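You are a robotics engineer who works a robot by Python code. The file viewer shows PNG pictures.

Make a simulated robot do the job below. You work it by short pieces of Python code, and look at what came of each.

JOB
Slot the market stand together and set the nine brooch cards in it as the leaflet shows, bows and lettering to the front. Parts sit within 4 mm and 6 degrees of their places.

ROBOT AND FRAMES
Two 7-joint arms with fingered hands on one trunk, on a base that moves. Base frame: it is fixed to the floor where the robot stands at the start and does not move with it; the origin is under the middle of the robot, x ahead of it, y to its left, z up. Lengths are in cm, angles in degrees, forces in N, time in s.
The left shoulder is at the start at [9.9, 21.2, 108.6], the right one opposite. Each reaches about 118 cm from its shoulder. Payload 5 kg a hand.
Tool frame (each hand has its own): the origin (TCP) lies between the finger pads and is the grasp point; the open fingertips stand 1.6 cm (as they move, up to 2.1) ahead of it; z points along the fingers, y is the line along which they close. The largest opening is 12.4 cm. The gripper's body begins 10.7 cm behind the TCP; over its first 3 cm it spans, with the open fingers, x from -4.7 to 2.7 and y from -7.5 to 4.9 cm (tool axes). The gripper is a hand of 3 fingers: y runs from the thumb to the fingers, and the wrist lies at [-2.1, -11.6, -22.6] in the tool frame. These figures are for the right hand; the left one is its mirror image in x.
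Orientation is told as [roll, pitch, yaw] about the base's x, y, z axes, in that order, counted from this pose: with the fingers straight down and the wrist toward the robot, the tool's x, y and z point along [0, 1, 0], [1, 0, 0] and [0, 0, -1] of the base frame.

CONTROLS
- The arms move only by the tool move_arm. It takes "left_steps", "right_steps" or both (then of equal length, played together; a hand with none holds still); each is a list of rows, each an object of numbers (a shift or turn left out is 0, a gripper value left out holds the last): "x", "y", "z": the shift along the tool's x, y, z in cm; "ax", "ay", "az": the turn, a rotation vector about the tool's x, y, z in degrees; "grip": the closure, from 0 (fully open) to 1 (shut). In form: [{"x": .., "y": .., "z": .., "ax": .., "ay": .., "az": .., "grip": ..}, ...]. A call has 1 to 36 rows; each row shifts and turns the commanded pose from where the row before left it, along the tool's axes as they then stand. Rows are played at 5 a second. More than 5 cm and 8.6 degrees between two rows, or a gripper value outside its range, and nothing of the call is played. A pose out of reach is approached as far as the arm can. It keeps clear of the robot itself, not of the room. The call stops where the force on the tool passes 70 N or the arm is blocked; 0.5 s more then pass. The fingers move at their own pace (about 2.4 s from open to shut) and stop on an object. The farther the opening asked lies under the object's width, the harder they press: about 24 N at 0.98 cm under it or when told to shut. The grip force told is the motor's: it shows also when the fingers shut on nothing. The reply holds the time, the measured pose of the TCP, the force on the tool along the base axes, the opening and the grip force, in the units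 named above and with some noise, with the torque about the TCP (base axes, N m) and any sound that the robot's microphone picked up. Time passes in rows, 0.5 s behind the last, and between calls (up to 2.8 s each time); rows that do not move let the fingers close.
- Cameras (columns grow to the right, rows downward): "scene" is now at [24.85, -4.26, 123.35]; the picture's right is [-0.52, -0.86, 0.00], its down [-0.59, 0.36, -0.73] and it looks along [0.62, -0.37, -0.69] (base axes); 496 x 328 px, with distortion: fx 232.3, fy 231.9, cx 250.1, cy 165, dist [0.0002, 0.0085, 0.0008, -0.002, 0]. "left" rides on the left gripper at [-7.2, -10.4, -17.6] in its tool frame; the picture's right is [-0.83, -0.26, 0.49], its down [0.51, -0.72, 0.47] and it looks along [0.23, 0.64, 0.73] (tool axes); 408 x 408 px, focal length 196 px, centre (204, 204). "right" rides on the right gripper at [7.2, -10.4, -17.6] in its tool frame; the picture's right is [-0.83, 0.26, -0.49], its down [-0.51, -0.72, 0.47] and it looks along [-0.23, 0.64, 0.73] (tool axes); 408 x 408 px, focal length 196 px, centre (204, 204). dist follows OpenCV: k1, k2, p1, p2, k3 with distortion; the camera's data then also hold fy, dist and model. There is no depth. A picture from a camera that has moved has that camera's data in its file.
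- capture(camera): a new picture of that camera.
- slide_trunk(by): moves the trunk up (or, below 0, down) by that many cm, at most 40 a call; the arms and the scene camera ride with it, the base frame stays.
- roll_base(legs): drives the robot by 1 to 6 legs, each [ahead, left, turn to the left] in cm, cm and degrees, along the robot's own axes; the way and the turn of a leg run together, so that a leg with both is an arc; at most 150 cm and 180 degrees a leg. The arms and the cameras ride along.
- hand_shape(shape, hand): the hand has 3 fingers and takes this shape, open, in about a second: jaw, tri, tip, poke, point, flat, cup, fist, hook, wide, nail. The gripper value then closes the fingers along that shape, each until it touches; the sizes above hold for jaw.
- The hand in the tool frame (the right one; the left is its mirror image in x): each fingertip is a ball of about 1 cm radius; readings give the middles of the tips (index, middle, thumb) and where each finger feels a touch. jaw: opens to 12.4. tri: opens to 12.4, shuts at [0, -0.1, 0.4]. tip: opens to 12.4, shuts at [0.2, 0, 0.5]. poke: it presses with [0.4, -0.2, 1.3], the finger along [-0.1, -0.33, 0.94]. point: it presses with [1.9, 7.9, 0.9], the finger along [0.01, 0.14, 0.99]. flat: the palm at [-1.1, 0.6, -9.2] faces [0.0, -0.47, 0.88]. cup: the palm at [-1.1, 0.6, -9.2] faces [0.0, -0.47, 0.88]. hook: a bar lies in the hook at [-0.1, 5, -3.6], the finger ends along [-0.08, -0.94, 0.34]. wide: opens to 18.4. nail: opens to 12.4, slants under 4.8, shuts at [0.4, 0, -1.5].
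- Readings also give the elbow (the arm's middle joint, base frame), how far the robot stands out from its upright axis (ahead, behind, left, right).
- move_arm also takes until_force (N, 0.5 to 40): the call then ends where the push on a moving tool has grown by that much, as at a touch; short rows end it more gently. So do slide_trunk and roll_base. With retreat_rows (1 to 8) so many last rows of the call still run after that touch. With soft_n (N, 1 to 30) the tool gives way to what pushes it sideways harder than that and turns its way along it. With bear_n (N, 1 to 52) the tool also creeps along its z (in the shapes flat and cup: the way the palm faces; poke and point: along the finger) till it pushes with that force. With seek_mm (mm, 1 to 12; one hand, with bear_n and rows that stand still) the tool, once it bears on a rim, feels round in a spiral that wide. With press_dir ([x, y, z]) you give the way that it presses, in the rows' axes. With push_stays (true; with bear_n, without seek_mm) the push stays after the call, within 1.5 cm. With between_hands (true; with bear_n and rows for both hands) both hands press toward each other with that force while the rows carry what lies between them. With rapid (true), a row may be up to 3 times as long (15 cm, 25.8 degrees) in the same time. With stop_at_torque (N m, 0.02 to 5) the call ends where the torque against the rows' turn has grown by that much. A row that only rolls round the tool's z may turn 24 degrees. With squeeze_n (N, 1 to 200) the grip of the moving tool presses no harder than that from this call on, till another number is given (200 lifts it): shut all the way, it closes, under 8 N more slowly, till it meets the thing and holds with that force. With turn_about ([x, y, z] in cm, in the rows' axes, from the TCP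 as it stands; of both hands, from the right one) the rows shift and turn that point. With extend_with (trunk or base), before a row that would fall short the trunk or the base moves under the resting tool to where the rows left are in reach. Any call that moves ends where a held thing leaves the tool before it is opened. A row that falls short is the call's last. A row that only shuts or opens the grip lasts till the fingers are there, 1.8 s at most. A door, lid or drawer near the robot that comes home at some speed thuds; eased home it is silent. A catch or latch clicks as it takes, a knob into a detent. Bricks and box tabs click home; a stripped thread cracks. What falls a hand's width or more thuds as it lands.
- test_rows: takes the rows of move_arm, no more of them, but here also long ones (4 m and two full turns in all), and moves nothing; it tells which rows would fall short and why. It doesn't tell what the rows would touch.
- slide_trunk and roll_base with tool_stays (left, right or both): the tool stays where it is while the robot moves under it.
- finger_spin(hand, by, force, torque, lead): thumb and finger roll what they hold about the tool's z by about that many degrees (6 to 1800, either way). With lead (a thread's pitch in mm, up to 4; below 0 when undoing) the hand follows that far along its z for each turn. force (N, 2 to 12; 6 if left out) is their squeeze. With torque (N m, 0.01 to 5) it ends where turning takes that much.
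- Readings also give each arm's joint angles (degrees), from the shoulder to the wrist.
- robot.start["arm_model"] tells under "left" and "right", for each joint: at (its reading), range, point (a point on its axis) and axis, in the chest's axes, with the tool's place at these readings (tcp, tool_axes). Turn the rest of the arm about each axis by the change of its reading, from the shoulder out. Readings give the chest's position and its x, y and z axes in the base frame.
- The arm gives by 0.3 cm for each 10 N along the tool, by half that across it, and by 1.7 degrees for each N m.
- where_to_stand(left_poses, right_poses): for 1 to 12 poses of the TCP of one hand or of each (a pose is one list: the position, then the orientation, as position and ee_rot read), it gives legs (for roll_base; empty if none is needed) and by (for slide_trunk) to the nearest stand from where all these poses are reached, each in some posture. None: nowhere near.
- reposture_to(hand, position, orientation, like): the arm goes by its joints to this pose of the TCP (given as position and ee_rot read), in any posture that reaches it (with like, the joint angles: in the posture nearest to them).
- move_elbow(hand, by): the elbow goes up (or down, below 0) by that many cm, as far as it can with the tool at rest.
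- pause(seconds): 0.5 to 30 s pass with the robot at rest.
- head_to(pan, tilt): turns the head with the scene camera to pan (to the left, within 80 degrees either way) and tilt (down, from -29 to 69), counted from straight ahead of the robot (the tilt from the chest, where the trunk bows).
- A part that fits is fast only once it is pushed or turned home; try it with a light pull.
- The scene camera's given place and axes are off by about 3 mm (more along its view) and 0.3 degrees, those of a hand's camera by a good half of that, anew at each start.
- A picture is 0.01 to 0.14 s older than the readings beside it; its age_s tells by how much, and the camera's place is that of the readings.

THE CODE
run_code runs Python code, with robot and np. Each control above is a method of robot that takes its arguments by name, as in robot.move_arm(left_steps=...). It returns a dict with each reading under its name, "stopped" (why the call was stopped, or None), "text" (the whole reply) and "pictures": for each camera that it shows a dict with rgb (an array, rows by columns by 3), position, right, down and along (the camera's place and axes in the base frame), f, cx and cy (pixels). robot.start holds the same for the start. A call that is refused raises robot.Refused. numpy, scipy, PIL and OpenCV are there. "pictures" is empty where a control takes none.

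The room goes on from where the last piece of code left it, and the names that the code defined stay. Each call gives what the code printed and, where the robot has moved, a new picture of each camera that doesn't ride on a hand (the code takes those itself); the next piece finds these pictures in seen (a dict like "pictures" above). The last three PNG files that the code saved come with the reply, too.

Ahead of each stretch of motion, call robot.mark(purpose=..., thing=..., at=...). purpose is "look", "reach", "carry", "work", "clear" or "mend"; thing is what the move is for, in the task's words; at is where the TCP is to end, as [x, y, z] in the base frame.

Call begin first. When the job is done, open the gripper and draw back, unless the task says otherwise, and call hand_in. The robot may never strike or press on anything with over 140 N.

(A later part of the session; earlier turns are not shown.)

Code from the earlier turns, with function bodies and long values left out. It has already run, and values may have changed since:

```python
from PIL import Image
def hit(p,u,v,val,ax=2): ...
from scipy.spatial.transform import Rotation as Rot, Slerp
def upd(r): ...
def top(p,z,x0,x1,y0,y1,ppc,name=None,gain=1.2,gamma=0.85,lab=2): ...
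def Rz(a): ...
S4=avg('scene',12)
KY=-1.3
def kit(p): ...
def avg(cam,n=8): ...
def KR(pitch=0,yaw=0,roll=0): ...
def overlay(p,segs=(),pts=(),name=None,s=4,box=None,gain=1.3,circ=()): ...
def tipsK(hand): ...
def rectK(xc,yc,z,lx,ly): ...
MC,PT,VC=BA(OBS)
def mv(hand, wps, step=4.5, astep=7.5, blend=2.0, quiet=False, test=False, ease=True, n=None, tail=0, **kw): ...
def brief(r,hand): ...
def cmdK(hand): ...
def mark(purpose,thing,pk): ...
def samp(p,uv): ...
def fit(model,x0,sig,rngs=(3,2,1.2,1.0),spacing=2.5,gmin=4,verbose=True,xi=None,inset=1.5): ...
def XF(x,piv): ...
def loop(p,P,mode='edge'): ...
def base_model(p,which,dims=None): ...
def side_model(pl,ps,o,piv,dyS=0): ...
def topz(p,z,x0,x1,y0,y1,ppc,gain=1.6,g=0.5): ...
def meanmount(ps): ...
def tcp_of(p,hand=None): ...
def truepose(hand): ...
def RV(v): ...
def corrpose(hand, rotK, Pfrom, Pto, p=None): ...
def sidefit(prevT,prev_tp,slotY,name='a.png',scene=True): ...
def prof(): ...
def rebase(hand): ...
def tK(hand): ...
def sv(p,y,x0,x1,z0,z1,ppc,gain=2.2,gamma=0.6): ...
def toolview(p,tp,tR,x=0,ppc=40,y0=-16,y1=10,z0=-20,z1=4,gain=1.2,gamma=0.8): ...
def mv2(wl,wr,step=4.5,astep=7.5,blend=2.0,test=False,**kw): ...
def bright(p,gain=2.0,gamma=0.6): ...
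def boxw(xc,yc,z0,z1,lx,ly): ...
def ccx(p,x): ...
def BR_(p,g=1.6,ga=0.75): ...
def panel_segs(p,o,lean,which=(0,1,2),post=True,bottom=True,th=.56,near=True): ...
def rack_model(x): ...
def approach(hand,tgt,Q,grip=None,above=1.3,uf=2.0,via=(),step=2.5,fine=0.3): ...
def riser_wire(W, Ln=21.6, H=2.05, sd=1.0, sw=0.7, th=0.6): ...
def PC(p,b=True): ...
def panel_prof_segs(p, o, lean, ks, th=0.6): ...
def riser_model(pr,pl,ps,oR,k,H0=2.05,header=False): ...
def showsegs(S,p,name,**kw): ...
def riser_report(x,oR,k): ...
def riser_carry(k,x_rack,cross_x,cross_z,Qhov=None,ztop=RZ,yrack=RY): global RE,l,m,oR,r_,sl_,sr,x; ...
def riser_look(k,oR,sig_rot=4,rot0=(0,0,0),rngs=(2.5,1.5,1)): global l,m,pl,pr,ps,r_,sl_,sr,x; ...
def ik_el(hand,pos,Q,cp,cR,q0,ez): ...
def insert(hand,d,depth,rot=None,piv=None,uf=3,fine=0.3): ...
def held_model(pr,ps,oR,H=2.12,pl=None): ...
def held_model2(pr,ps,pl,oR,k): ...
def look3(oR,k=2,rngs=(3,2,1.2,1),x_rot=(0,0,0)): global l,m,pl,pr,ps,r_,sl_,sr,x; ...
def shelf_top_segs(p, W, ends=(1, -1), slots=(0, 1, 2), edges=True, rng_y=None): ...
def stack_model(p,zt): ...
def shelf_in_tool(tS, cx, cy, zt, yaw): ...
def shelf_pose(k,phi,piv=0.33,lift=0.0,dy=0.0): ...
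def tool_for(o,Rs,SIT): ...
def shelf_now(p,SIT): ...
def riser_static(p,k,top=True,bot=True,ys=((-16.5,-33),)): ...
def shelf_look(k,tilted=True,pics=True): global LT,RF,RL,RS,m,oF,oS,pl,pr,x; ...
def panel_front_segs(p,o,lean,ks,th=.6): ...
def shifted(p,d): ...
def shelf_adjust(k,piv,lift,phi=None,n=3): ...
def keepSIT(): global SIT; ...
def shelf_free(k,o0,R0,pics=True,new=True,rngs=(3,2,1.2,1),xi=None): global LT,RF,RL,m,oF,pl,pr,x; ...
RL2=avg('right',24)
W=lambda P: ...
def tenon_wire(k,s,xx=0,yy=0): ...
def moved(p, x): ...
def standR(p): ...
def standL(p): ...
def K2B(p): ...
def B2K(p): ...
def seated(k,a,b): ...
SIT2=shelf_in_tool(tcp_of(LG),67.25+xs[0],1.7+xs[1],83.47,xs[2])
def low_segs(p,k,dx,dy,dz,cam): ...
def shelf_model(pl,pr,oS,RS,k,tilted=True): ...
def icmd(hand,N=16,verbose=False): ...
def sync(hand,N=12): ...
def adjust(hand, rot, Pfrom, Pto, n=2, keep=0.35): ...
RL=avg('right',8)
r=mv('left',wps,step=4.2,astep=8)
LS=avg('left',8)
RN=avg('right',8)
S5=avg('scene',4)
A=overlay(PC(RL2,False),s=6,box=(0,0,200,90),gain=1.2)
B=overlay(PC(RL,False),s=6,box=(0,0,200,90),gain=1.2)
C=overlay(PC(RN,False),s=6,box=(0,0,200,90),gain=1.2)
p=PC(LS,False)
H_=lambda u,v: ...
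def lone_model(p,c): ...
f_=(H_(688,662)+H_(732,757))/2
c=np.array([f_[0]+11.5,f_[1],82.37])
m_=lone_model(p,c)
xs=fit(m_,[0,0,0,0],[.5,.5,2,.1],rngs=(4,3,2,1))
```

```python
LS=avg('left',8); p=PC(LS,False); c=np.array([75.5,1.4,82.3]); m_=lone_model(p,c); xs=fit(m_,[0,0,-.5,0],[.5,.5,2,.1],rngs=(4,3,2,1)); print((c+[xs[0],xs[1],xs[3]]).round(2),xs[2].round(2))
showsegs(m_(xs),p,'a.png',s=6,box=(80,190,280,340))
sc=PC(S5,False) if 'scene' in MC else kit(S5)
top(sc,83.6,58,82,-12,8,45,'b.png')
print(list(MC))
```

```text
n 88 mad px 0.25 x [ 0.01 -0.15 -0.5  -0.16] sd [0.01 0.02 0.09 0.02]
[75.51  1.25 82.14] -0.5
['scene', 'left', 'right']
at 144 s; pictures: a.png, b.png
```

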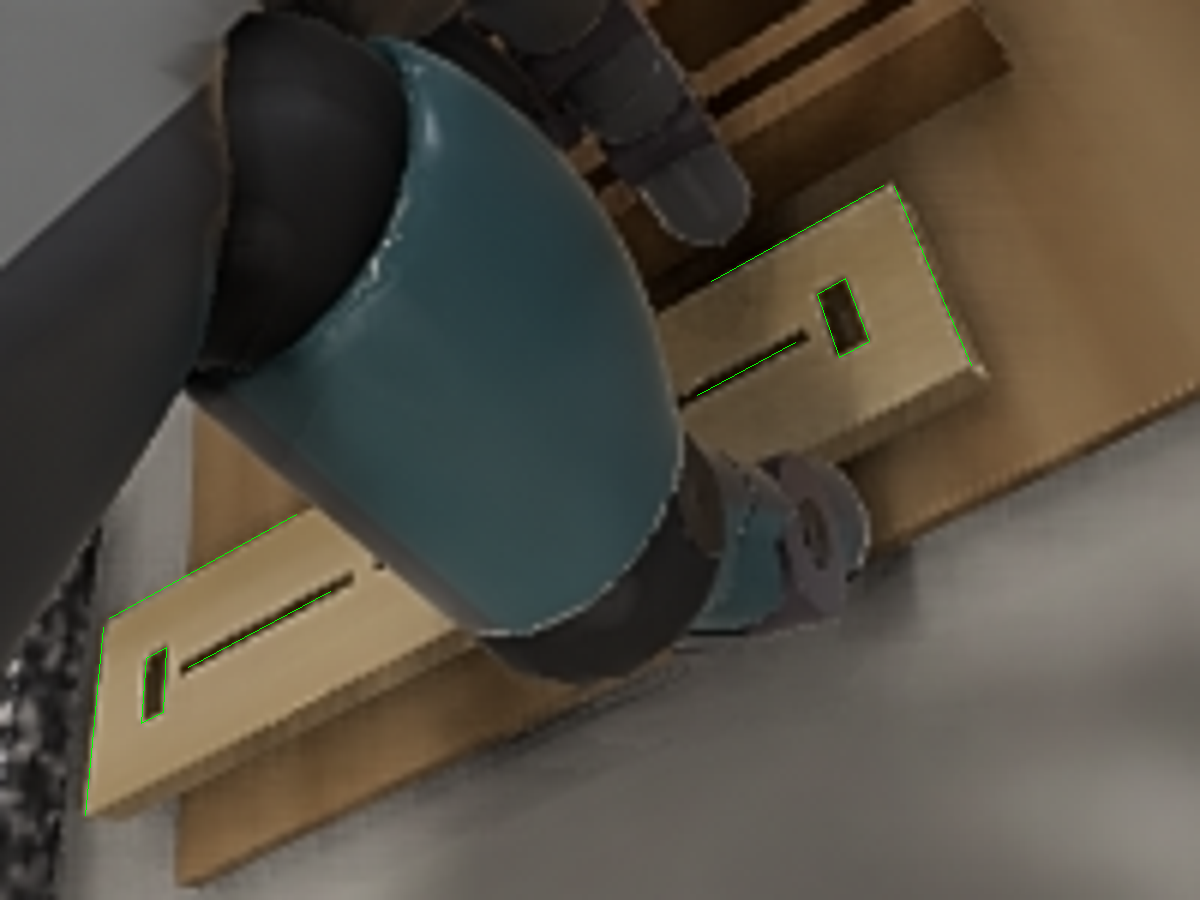

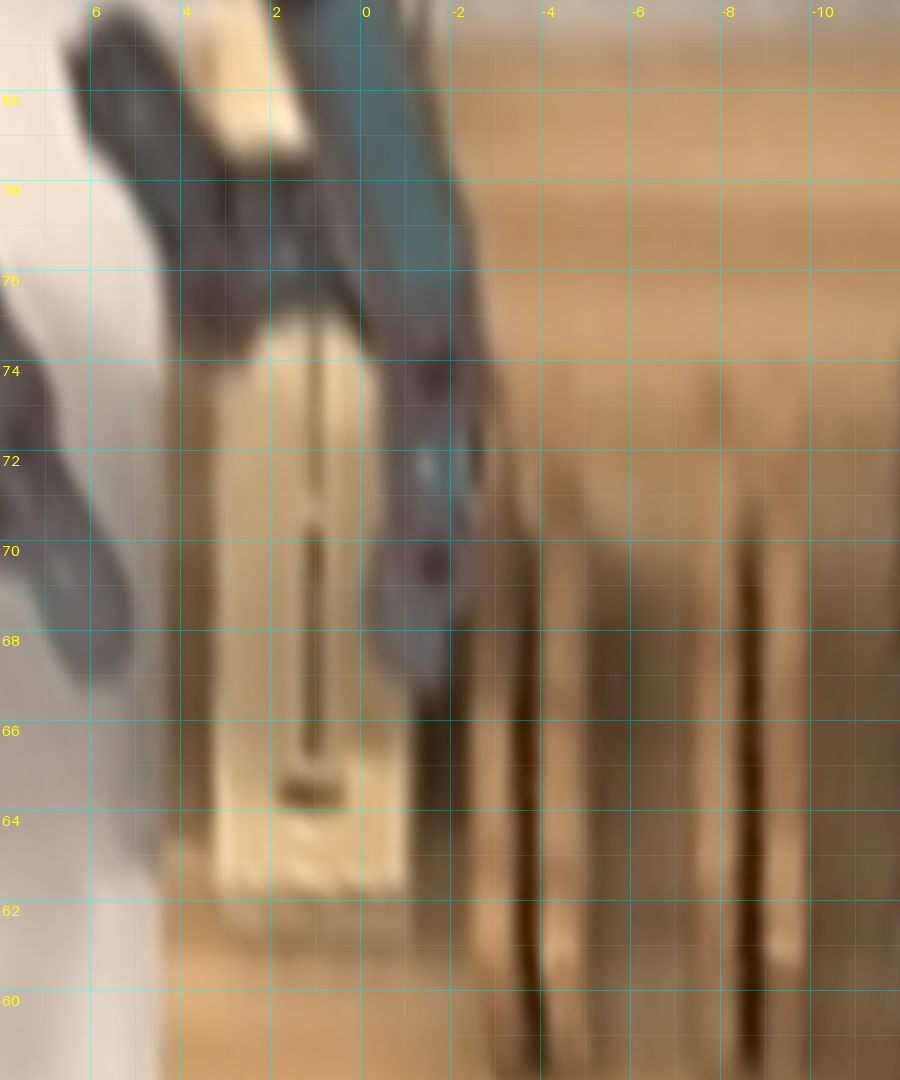

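```python
Q=KR(0,-90.5)
mark('reach','shelf',(75.6,1.45,84.6))
r=mv('left',[((70,2.0,85.9),Q),((74.5,1.55,85.6),Q),((75.6,1.45,84.9),Q)],step=3,astep=8)
LS=avg('left',8); p=PC(LS,False); m_=stack_model(p,82.3)
def stack2(p,c):
    def m(x):
        T=XF(np.r_[x[0],x[1],x[3],0,0,x[2]],c); W=lambda P:T(np.array(P,float)[...,[1,0,2]]*[-1,1,1]+c)
        return shelf_top_segs(p,W,(1,-1),(2,))+[(p,W((0,-0.5,0)),W((0,2.4,0)),'dark'),(p,W((-2.25,11.3,0)),W((-2.25,2,0))),(p,W((-2.1,11.5,0)),W((2.1,11.5,0))),(p,W((0,-11.5,0)),W((2.1,-11.5,0)))]
    return m
m_=stack2(p,c); xs=fit(m_,[0,0,-.5,0],[.5,.5,2,.1],rngs=(4,3,2,1)); print((c+[xs[0],xs[1],xs[3]]).round(2),xs[2].round(2),tK('left').round(2))
S_=m_(xs)
overlay(p,[np.array(s[1:3]) for s in S_]+[(np.array([(xx,-2.4,83.6),(xx,-9.8,83.6)]),'red') for xx in (60.7,74.2)],name='a.png',s=5,box=(100,100,408,360),gain=1.3);
```

```text
left K [75.65  1.58 84.76] rot [-0.1, 0.1, -91.8] F [0.3, -0.5, 0.2] M [-0.01, -0.01, 0.01] gap 4.73 gf 0.2 t 145.6 stop None []
n 91 mad px 0.14 x [-0.05  0.02 -0.71 -0.16] sd [0.01 0.02 0.13 0.03]
[75.45  1.42 82.14] -0.71 [75.62  1.65 84.78]
at 146 s; pictures: scene, a.png
```

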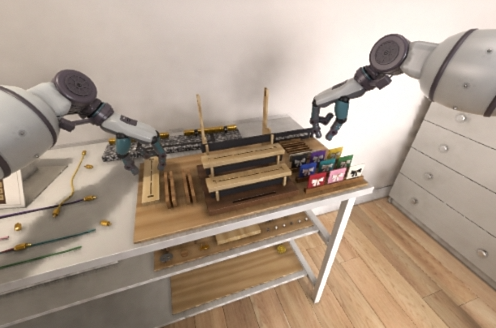

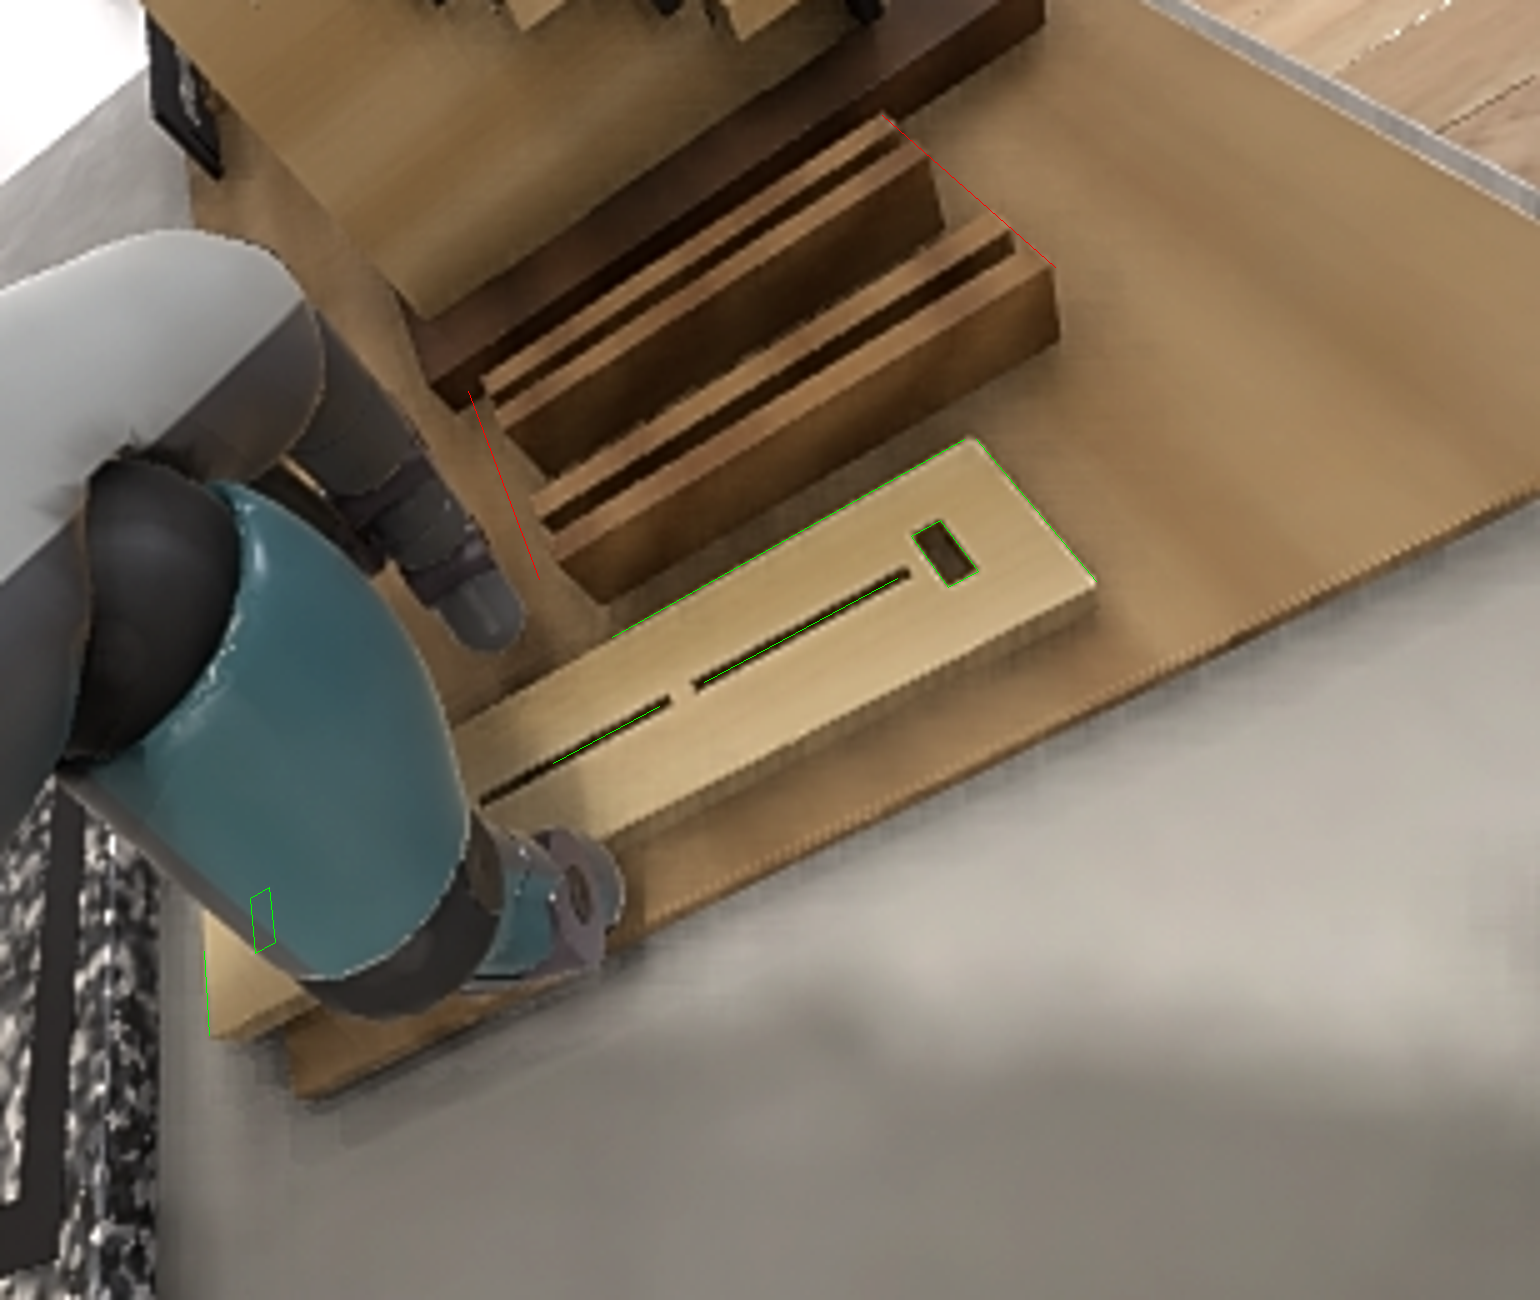

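```python
mark('reach','shelf',(75.5,1.55,82.55))
r=mv('left',[((75.5,1.5,83.6),Q,0.55),((75.5,1.5,82.9),Q,0.55),((75.5,1.5,82.35),Q,0.55)],step=0.4,blend=0.1,until_force=2)
print(tK('left'),r['left_fingertips'],r.get('left_touch'))
```

```text
left K [75.52  1.43 82.57] rot [0.0, 0.1, -91.8] F [-0.1, -0.1, 0.3] M [-0.05, 0.01, -0.05] gap 5.49 gf 0.1 t 148.0 stop stopped in row 8 (left hand): the force on the tool changed by as much as was asked; the commanded pose now lies on the row's line, as far along as the tool got ['left_touch: [[-0.38, 4.06, 1.74], -, -]', "stopped in row 8 (left hand): the force on the tool changed by as much as was asked; the commanded pose now lies on the row's line, as far along as the tool got"]
[75.60277006  1.45888033 82.40067189] [[0.01, 3.8, 0.49], [1.31, -0.42, -5.71], [0.0, -3.86, 0.31]] [[-0.38, 4.06, 1.74], None, None]
at 148 s; pictures: scene
```

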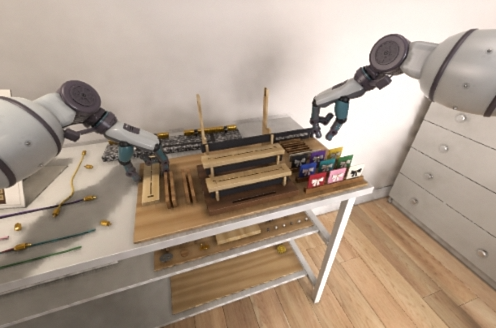

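```python
mark('reach','shelf',tK('left'))
r=upd(robot.move_arm(left_steps=[{'grip':1.0}])); brief(r,'left'); print(r['left_fingertips'])
LG=avg('left',8); p=PC(LG,False); c=np.array([75.45,1.45,82.2]); m_=stack2(p,c); xs=fit(m_,[0,0,-.7,0],[.5,.5,2,.1],rngs=(4,3,2,1)); cs=c+[xs[0],xs[1],xs[3]]; print(cs.round(2),xs[2].round(2),tK('left').round(2))
showsegs(m_(xs),p,'a.png',s=5,box=(120,120,408,360))
SIT3=shelf_in_tool(tcp_of(LG),cs[0],cs[1],cs[2],xs[2]); print(SIT3[0].round(2),Rot.from_matrix(SIT3[1]@SIT2[1].T).as_rotvec(degrees=True).round(2))
```

```text
left K [75.47  1.46 82.51] rot [0.0, 0.3, -91.8] F [-0.6, -1.3, 2.3] M [0.06, 0.02, 0.01] gap 3.78 gf 24.2 t 149.8 stop None ['left_touch: [[-0.16, 2.13, 0.59], -, [-0.01, -2.24, 0.71]]']
[[-0.13, 2.7, 0.5], [1.38, -0.48, -6.6], [0.02, -2.99, 0.28]]
n 107 mad px 0.07 x [-0.18  0.   -1.1  -0.03] sd [0.01 0.02 0.1  0.02]
[75.27  1.45 82.17] -1.1 [75.37  1.35 82.64]
[-0.1  -0.1   0.48] [-0.46 -0.21 -0.18]
at 150 s; pictures: scene, a.png
```

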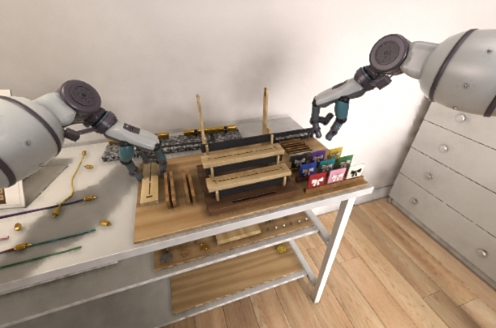

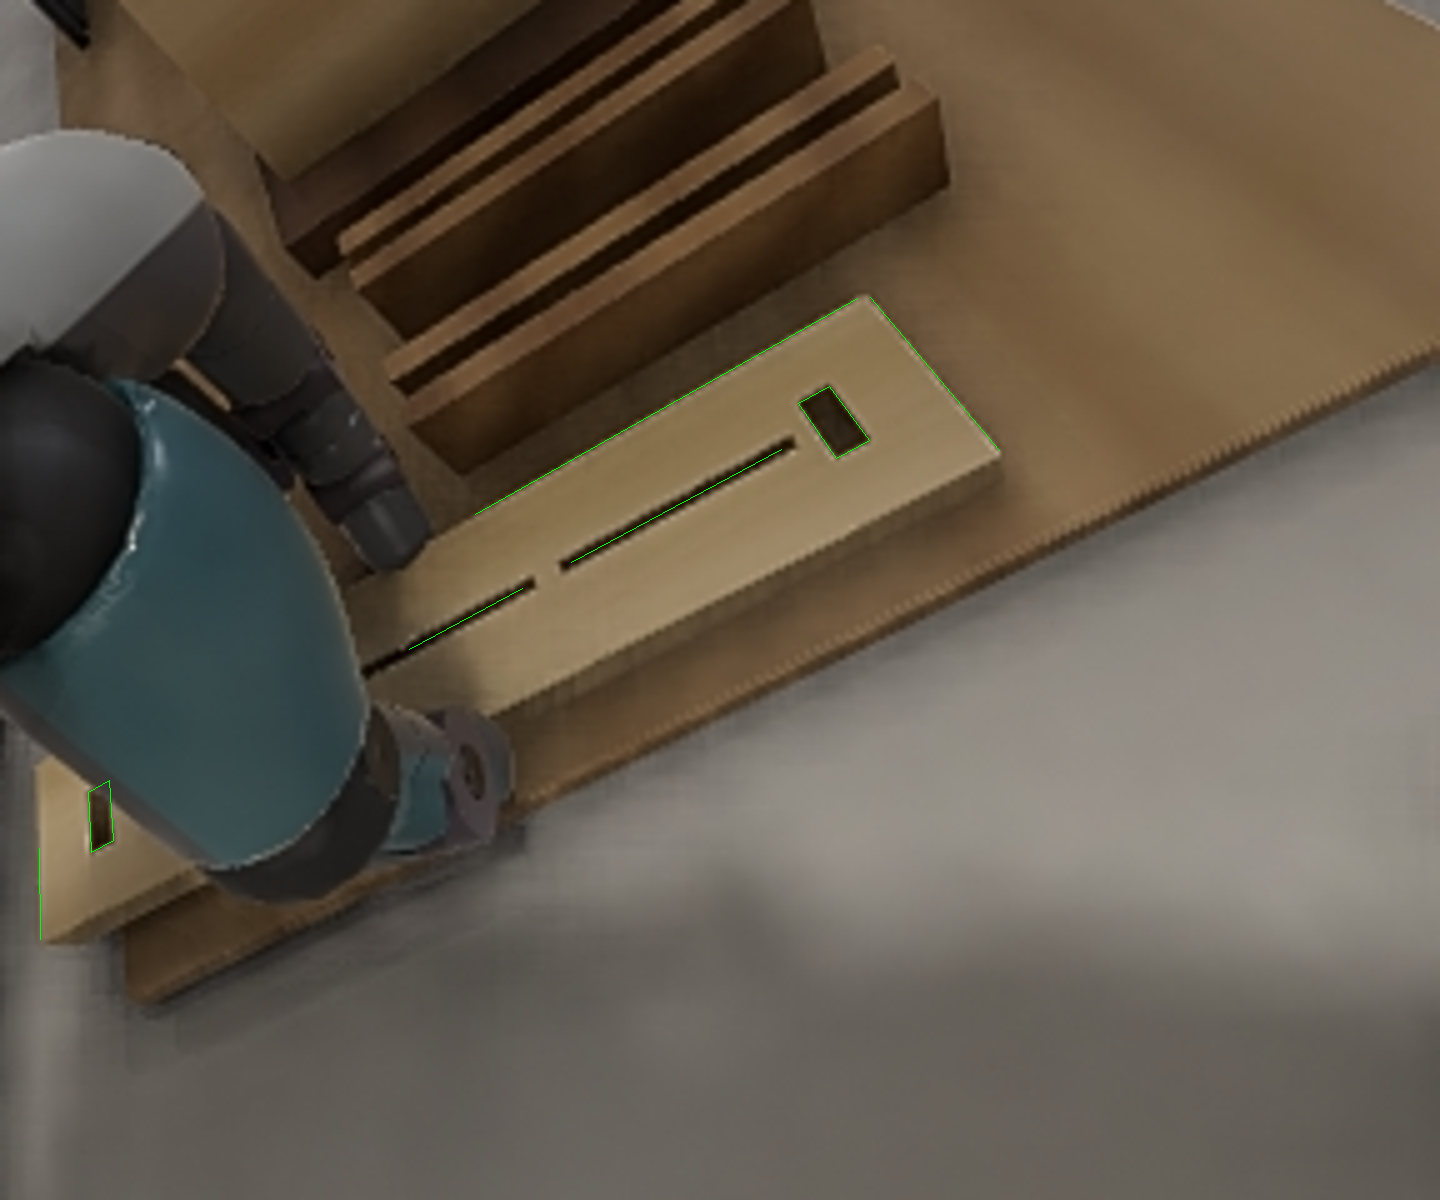

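```python
SIT=SIT3; sync('left'); c0,Qc=cmdK('left'); print(c0.round(2),tK('left').round(2))
mark('carry','shelf',c0+[0,0,1.2])
r=mv('left',[(c0+[0,0,1.2],Qc)],step=0.6,n=3); print(r['left_fingertips'])
def shelf_in_hand(P,S0):
    p=PC(P,False); o,Rs=shelf_now(P,S0)
    def m(x):
        Rr=RV(x[3:6])@Rs; W=lambda Pq:np.array(Pq,float)@Rr.T+o+x[:3]; h=2.24; e=11.49; a=p
        S=loop(a,W(rectK(0,-9.5,0,1.47,.69)))+loop(a,W(rectK(0,9.5,0,1.47,.69)))[:1]+loop(a,W(rectK(0,9.5,0,1.47,.69)))[2:]
        return S+[(a,W((0,-8.4,0)),W((0,-3.6,0)),'dark'),(a,W((0,-2.4,0)),W((0,0.5,0)),'dark'),(a,W((h,-e+.2,0)),W((h,-2.5,0))),(a,W((h-.1,-e,0)),W((-h+.1,-e,0))),(a,W((-h,-e+.2,-1.1)),W((-h,-2,-1.1))),(a,W((-h,8,-1.1)),W((-h,e-.2,-1.1))),(a,W((-h+.1,e,0)),W((h-.6,e,0)))]
    xx=fit(m,np.zeros(6),[.2,.2,.2,2,4,2],rngs=(3,2,1.2,1)); showsegs(m(xx),p,'a.png',s=5,box=(120,120,408,360))
    t,Q=tcp_of(P); S1=(Q.T@(K2B(o+xx[:3])-t),Q.T@Rz(KY)@RV(xx[3:6])@Rs); print(S1[0].round(2),Rot.from_matrix(S1[1]@S0[1].T).as_rotvec(degrees=True).round(2)); return S1
LG2=avg('left',8); S1=shelf_in_hand(LG2,SIT3)
```

```text
[75.49  1.51 82.56] [75.37  1.35 82.64]
left K [75.43  1.61 83.58] rot [0.0, 0.3, -92.0] F [0.7, 0.4, 0.3] M [0.02, -0.03, 0.0] gap 0.95 gf 0.0 t 151.4 stop stopped in row 3 (left hand): the held thing left the tool; the commanded pose is now the measured one ['stopped in row 3 (left hand): the held thing left the tool; the commanded pose is now the measured one']
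[[-0.27, 1.49, 0.51], [1.34, -0.4, -5.7], [-0.01, -1.54, 0.38]]
n 47 mad px 0.08 x [ 0.22 -0.13 -0.14  0.57  0.24  1.66] sd [0.06 0.07 0.12 1.71 0.83 0.48]
[0.12 0.03 0.62] [ 0.56 -0.25 -1.66]
at 152 s; pictures: scene, a.png
```

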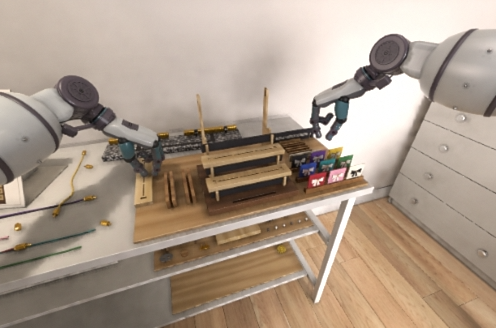

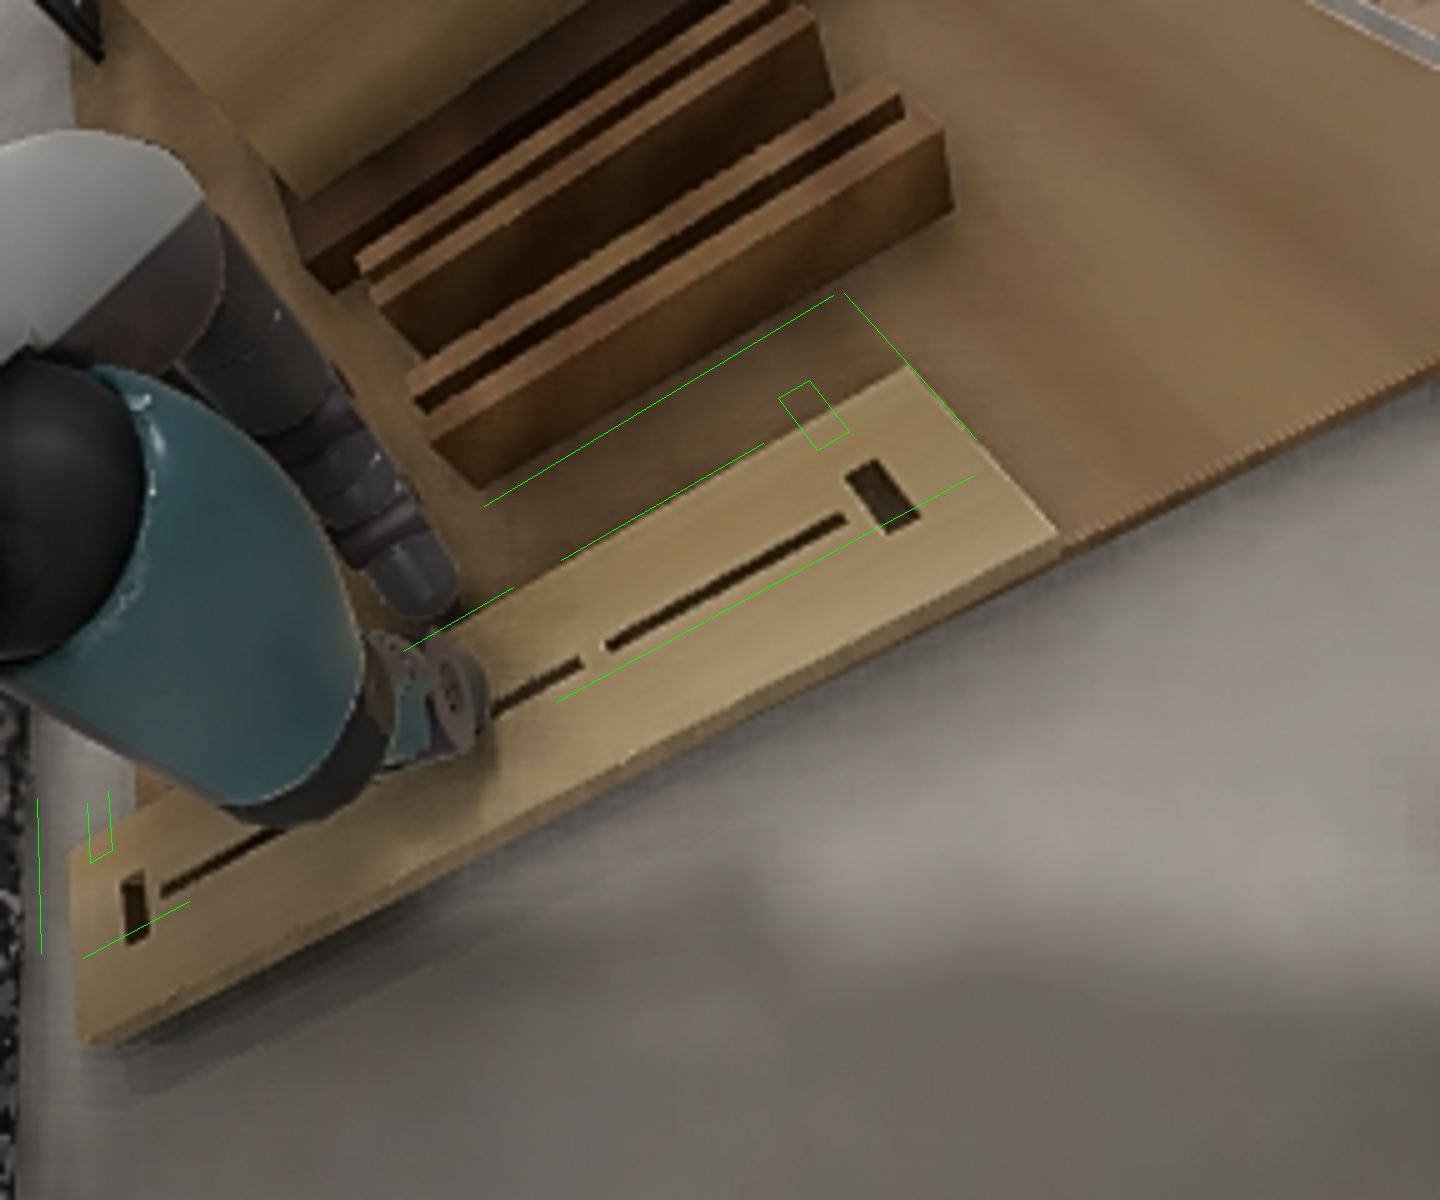

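```python
LS=avg('left',12); p=PC(LS,False); S6=avg('scene',8)
H_=lambda u,v,z=82.2:hit(p,120+u/5,120+v/5,z)
print(H_(908,365).round(2),H_(1058,533).round(2),H_(82,1043).round(2),H_(68,853).round(2))
def free_model(p,o,Rs,extra=None):
    def m(x):
        Rr=RV(x[3:6])@Rs; W=lambda Pq:np.array(Pq,float)@Rr.T+o+x[:3]; h=2.24; e=11.49; a=p
        S=loop(a,W(rectK(0,-9.5,0,1.47,.69)))+loop(a,W(rectK(0,9.5,0,1.47,.69)))
        return S+[(a,W((0,-8.4,0)),W((0,-3.6,0)),'dark'),(a,W((0,-2.4,0)),W((0,-0.5,0)),'dark'),(a,W((0,5.5,0)),W((0,8.4,0)),'dark'),(a,W((h,-e+.2,0)),W((h,-1.5,0))),(a,W((h-.1,-e,0)),W((-h+.1,-e,0))),(a,W((-h,-e+.2,0)),W((-h,e-.2,0))),(a,W((-h+.1,e,0)),W((h-.1,e,0)))]
    return m
o=(H_(908,365)+H_(1058,533)+H_(82,1043)+H_(68,853))/4; Rs=Rz(-90)
m_=free_model(p,o,Rs); xs=fit(m_,np.zeros(6),[.5,.5,.3,8,2,3],rngs=(5,3,2,1)); oS3=o+xs[:3]; RS3=RV(xs[3:6])@Rs; print(oS3.round(2),xs[3:].round(2))
showsegs(m_(xs),p,'a.png',s=5,box=(120,120,408,360))
Image.fromarray(S6['rgb'][150:250,110:200]).resize((90*12,100*12),Image.BICUBIC).save('b.png')
```

```text
[63.89  1.2  82.2 ] [63.84  5.52 82.2 ] [86.43  5.87 82.2 ] [86.58  1.58 82.2 ]
n 211 mad px 0.08 x [ 0.11 -0.16 -0.16  2.03 -0.11  0.85] sd [0.02 0.02 0.04 0.42 0.27 0.12]
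[75.3   3.38 82.04] [ 2.03 -0.11  0.85]
at 152 s; pictures: a.png, b.png
```

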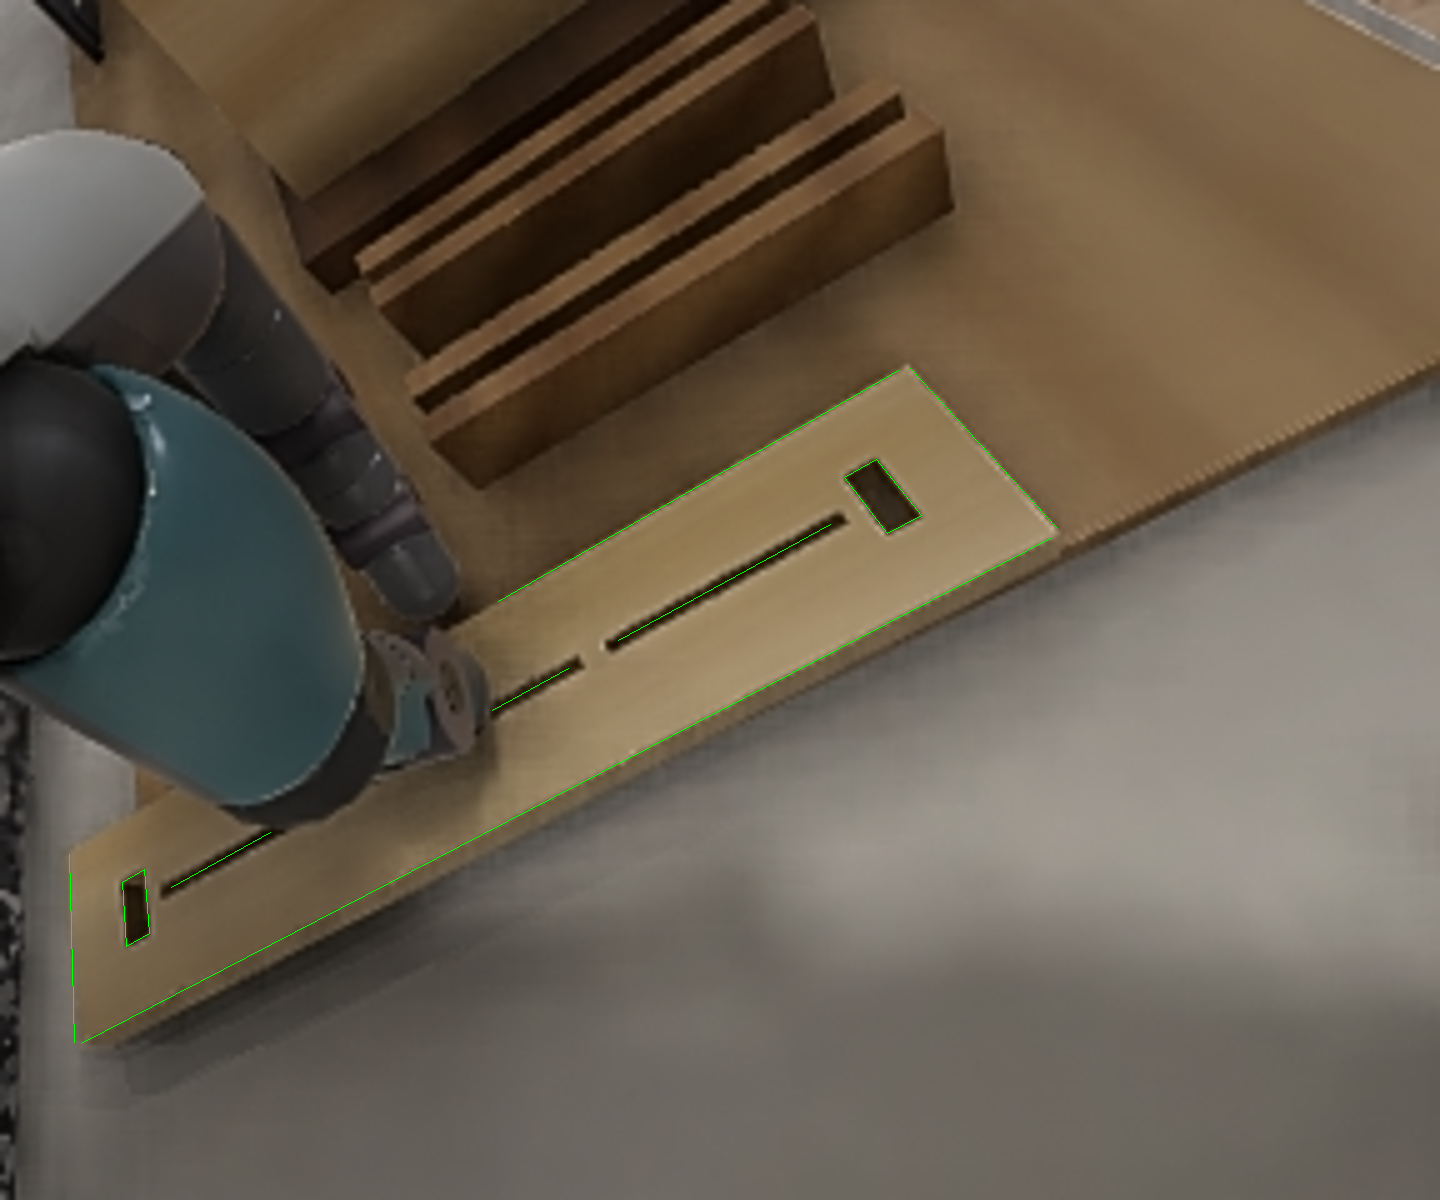

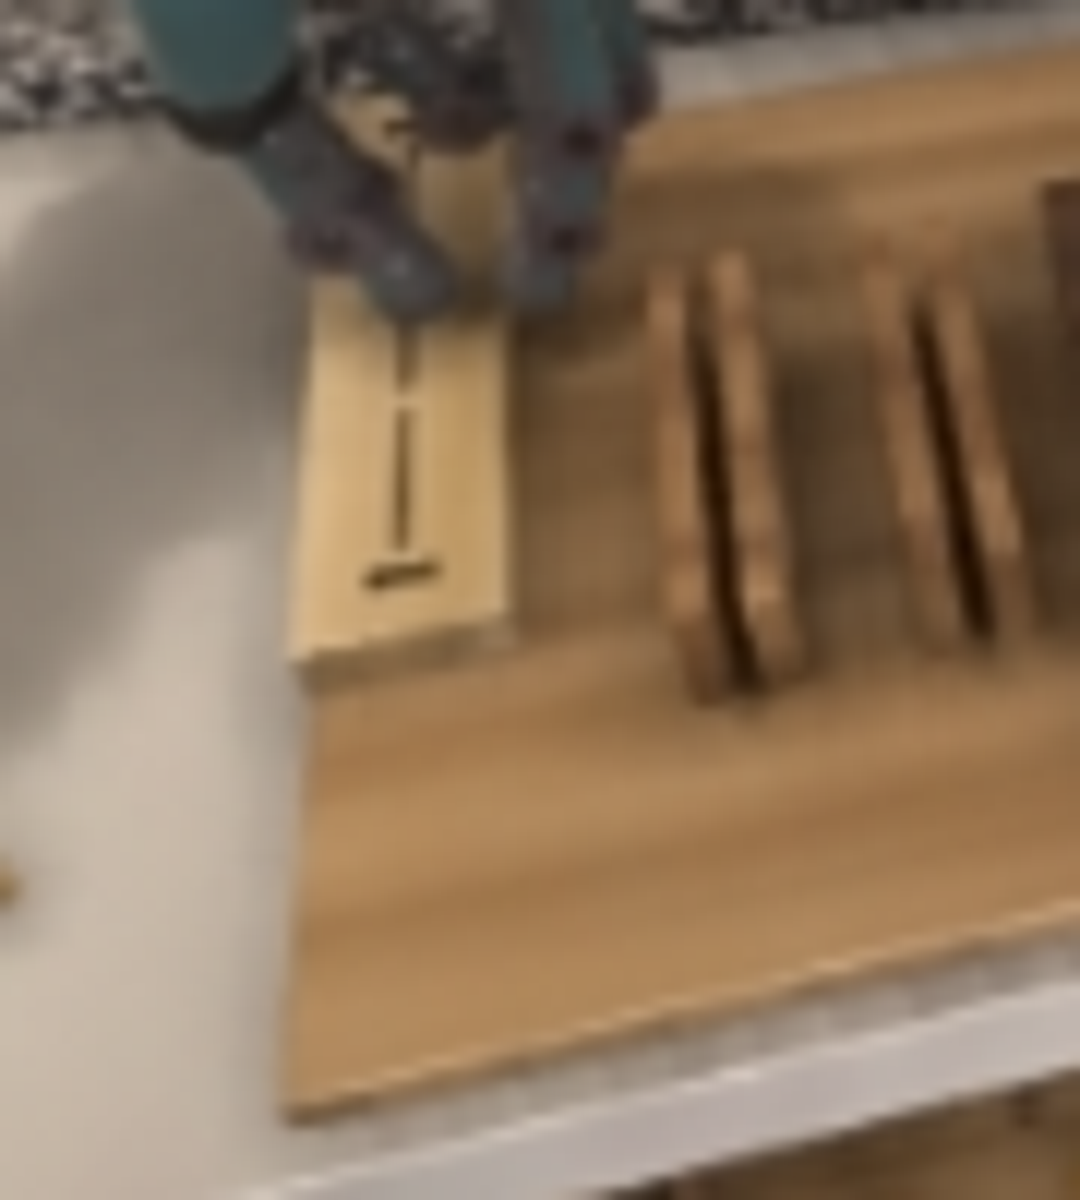

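```python
print('mat edge',H_(1100,522,81.05).round(2),H_(1400,378,81.05).round(2),' lower',[ (zz,H_(1400,392,zz).round(2)) for zz in (80.65,)])
Q=KR(0,-89.5,-4); sync('left'); c0,Qc=cmdK('left')
mark('mend','shelf',(75.4,3.8,82.2))
r=mv('left',[(c0+[0,0.5,0.7],Qc,0.53),((75.4,3.6,84.4),Q,0.53),((75.4,3.7,83.9),Q,0.53)],step=0.7,astep=3,n=5); print(tK('left'),r['left_fingertips'],[t.round(2) for t in tipsK('left')])
LS=avg('left',8); p=PC(LS,False); m_=stack2(p,np.array([75.3,3.4,82.15])); xs=fit(m_,[0,0,.85,0],[.5,.5,2,.1],rngs=(4,3,2,1)); showsegs(m_(xs),p,'a.png',s=5,box=(120,120,408,360));
```

```text
mat edge [62.91  5.29 81.05] [57.79  5.39 81.05]  lower [(80.65, array([57.77,  5.47, 80.65]))]
left K [75.55  3.54 83.87] rot [-0.1, -3.7, -90.9] F [0.1, -0.1, 0.3] M [-0.03, 0.0, -0.01] gap 5.64 gf 0.1 t 152.9 stop None []
[75.49788944  3.56925736 83.81252769] [[-0.02, 3.92, 0.52], [1.28, -0.36, -5.74], [0.01, -3.84, 0.42]] [array([75.55, -0.41, 83.6 ]), array([76.83,  4.28, 89.57]), array([75.53,  7.34, 83.2 ])]
n 94 mad px 0.13 x [ 0.14  0.06  0.01 -0.06] sd [0.01 0.02 0.11 0.02]
at 153 s; pictures: scene, a.png
```

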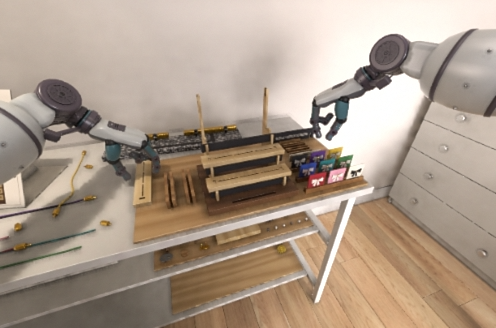

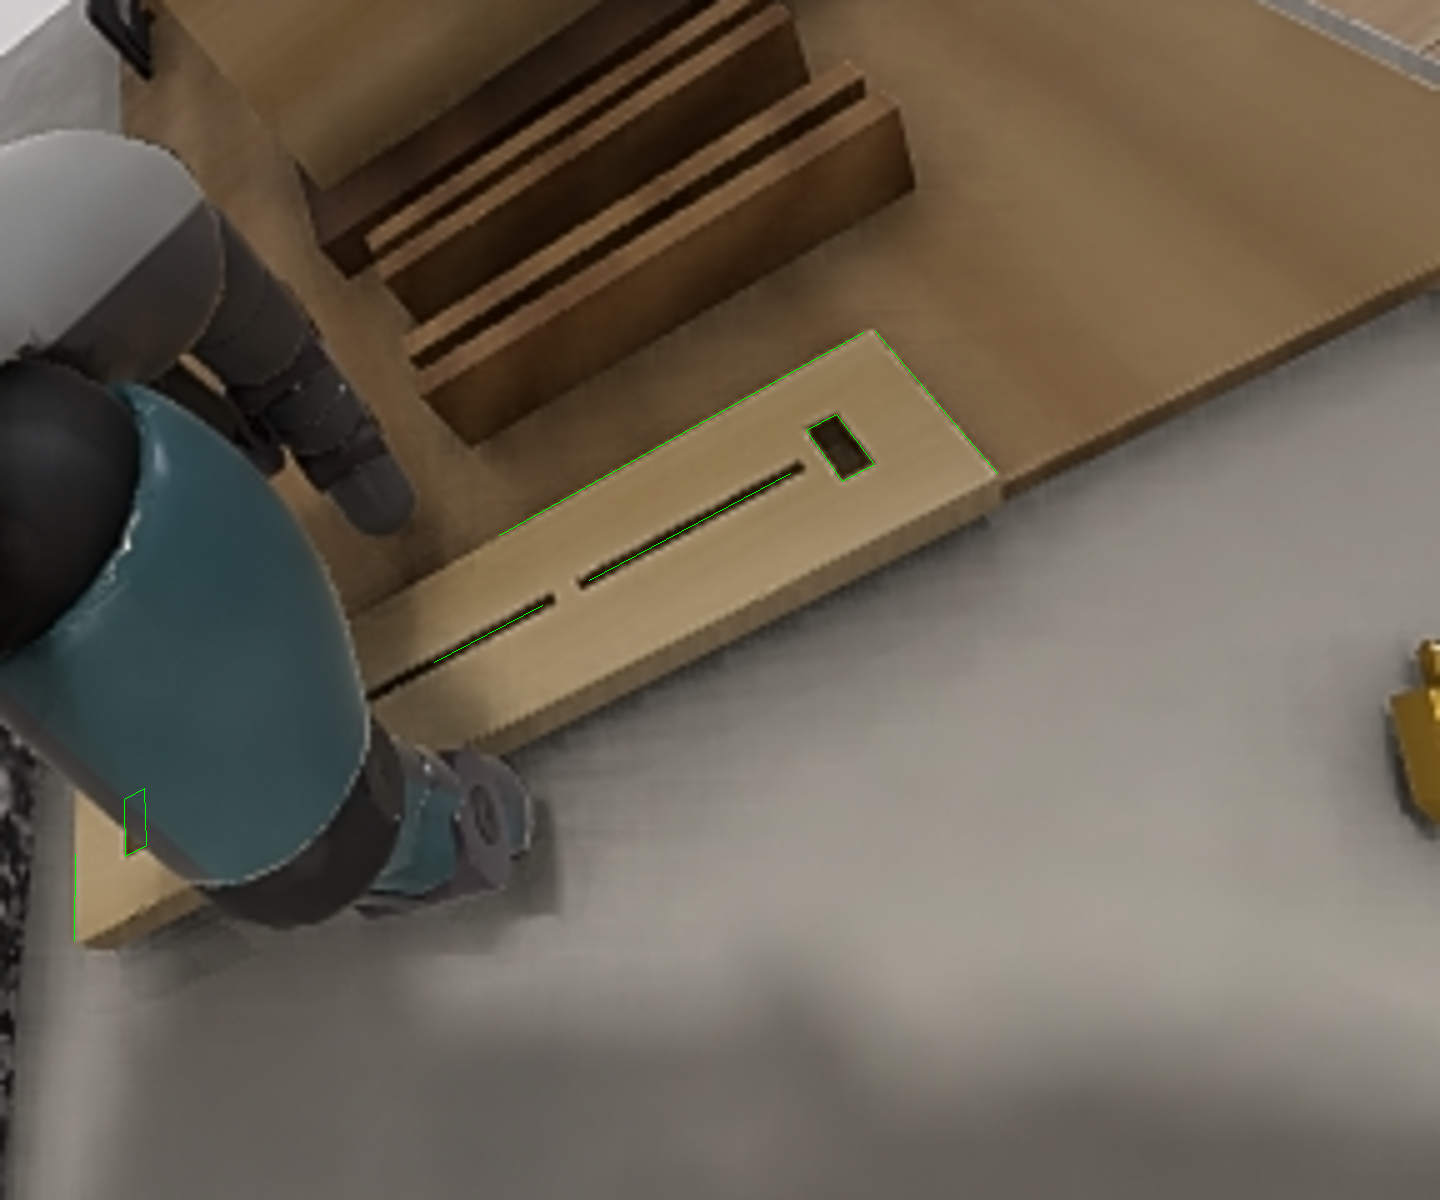

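```python
mark('mend','shelf',(75.5,3.65,82.15))
r=mv('left',[((75.45,3.7,82.8),Q),((75.45,3.7,81.85),Q)],step=0.35,blend=0.1,until_force=3.5)
print(tK('left'),r['left_fingertips'],r.get('left_touch'))
LS=avg('left',8); p=PC(LS,False); c=np.array([75.44,3.46,82.1]); m_=stack2(p,c); xs=fit(m_,[0,0,0,0],[.5,.5,2,.2],rngs=(4,3,2,1)); cs=c+[xs[0],xs[1],xs[3]]
S1=shelf_in_tool(tcp_of(LS),cs[0],cs[1],cs[2],xs[2]); print([ (S1[1].T@(np.array(t)-S1[0])).round(2) for t in r['left_fingertips']])
```

```text
left K [75.43  3.7  82.4 ] rot [0.0, -3.8, -90.8] F [0.9, -0.4, 1.4] M [-0.05, 0.0, 0.04] gap 5.66 gf 0.1 t 155.0 stop stopped in row 7 (left hand): the force on the tool changed by as much as was asked; the commanded pose now lies on the row's line, as far along as the tool got ['left_touch: [[-0.3, 4.17, 1.69], -, -]', "stopped in row 7 (left hand): the force on the tool changed by as much as was asked; the commanded pose now lies on the row's line, as far along as the tool got"]
[75.28009798  3.58733362 82.23499808] [[-0.02, 3.92, 0.52], [1.28, -0.36, -5.74], [0.04, -3.96, 0.38]] [[-0.3, 4.17, 1.69], None, None]
n 101 mad px 0.13 x [-0.21 -0.02  0.03  0.  ] sd [0.01 0.02 0.11 0.02]
[array([ 3.8 ,  0.06, -0.12]), array([-0.9 ,  1.33,  5.83]), array([-4.07,  0.06, -0.51])]
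at 155 s; pictures: scene
```

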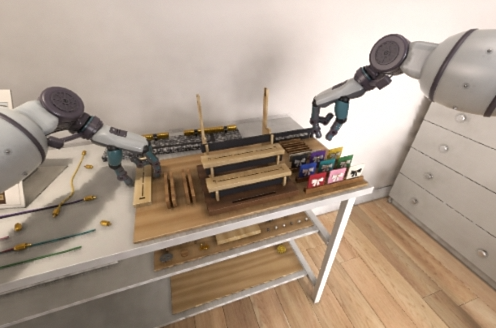

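```python
mark('mend','shelf',tK('left'))
r=upd(robot.move_arm(left_steps=[{'grip':1.0}])); brief(r,'left'); print(r['left_fingertips'])
LG=avg('left',8); S0=S1; S0=(np.array([S1[0][0],0,S1[0][2]]),S1[1]); S1=shelf_in_hand(LG,S0); print([ (S1[1].T@(np.array(t)-S1[0])).round(2) for t in r['left_fingertips']])
```

```text
left K [75.34  3.67 82.31] rot [0.0, -3.9, -90.7] F [0.8, -1.7, 3.5] M [-0.17, -0.01, 0.03] gap 3.6 gf 24.3 t 156.8 stop None ['left_touch: [[-0.23, 2.39, 0.68], -, [-0.01, -2.23, 0.41]]']
[[-0.09, 2.77, 0.48], [1.21, -0.35, -6.42], [0.02, -3.02, 0.28]]
n 155 mad px 0.07 x [-0.03 -0.06 -0.07  0.15 -0.57 -0.55] sd [0.02 0.02 0.03 0.46 0.21 0.13]
[-0.08  0.06  0.22] [0.15 0.53 0.58]
[array([ 2.72,  0.04, -0.07]), array([-0.89,  1.35,  6.58]), array([-3.07,  0.04, -0.28])]
at 158 s; pictures: scene, a.png
```

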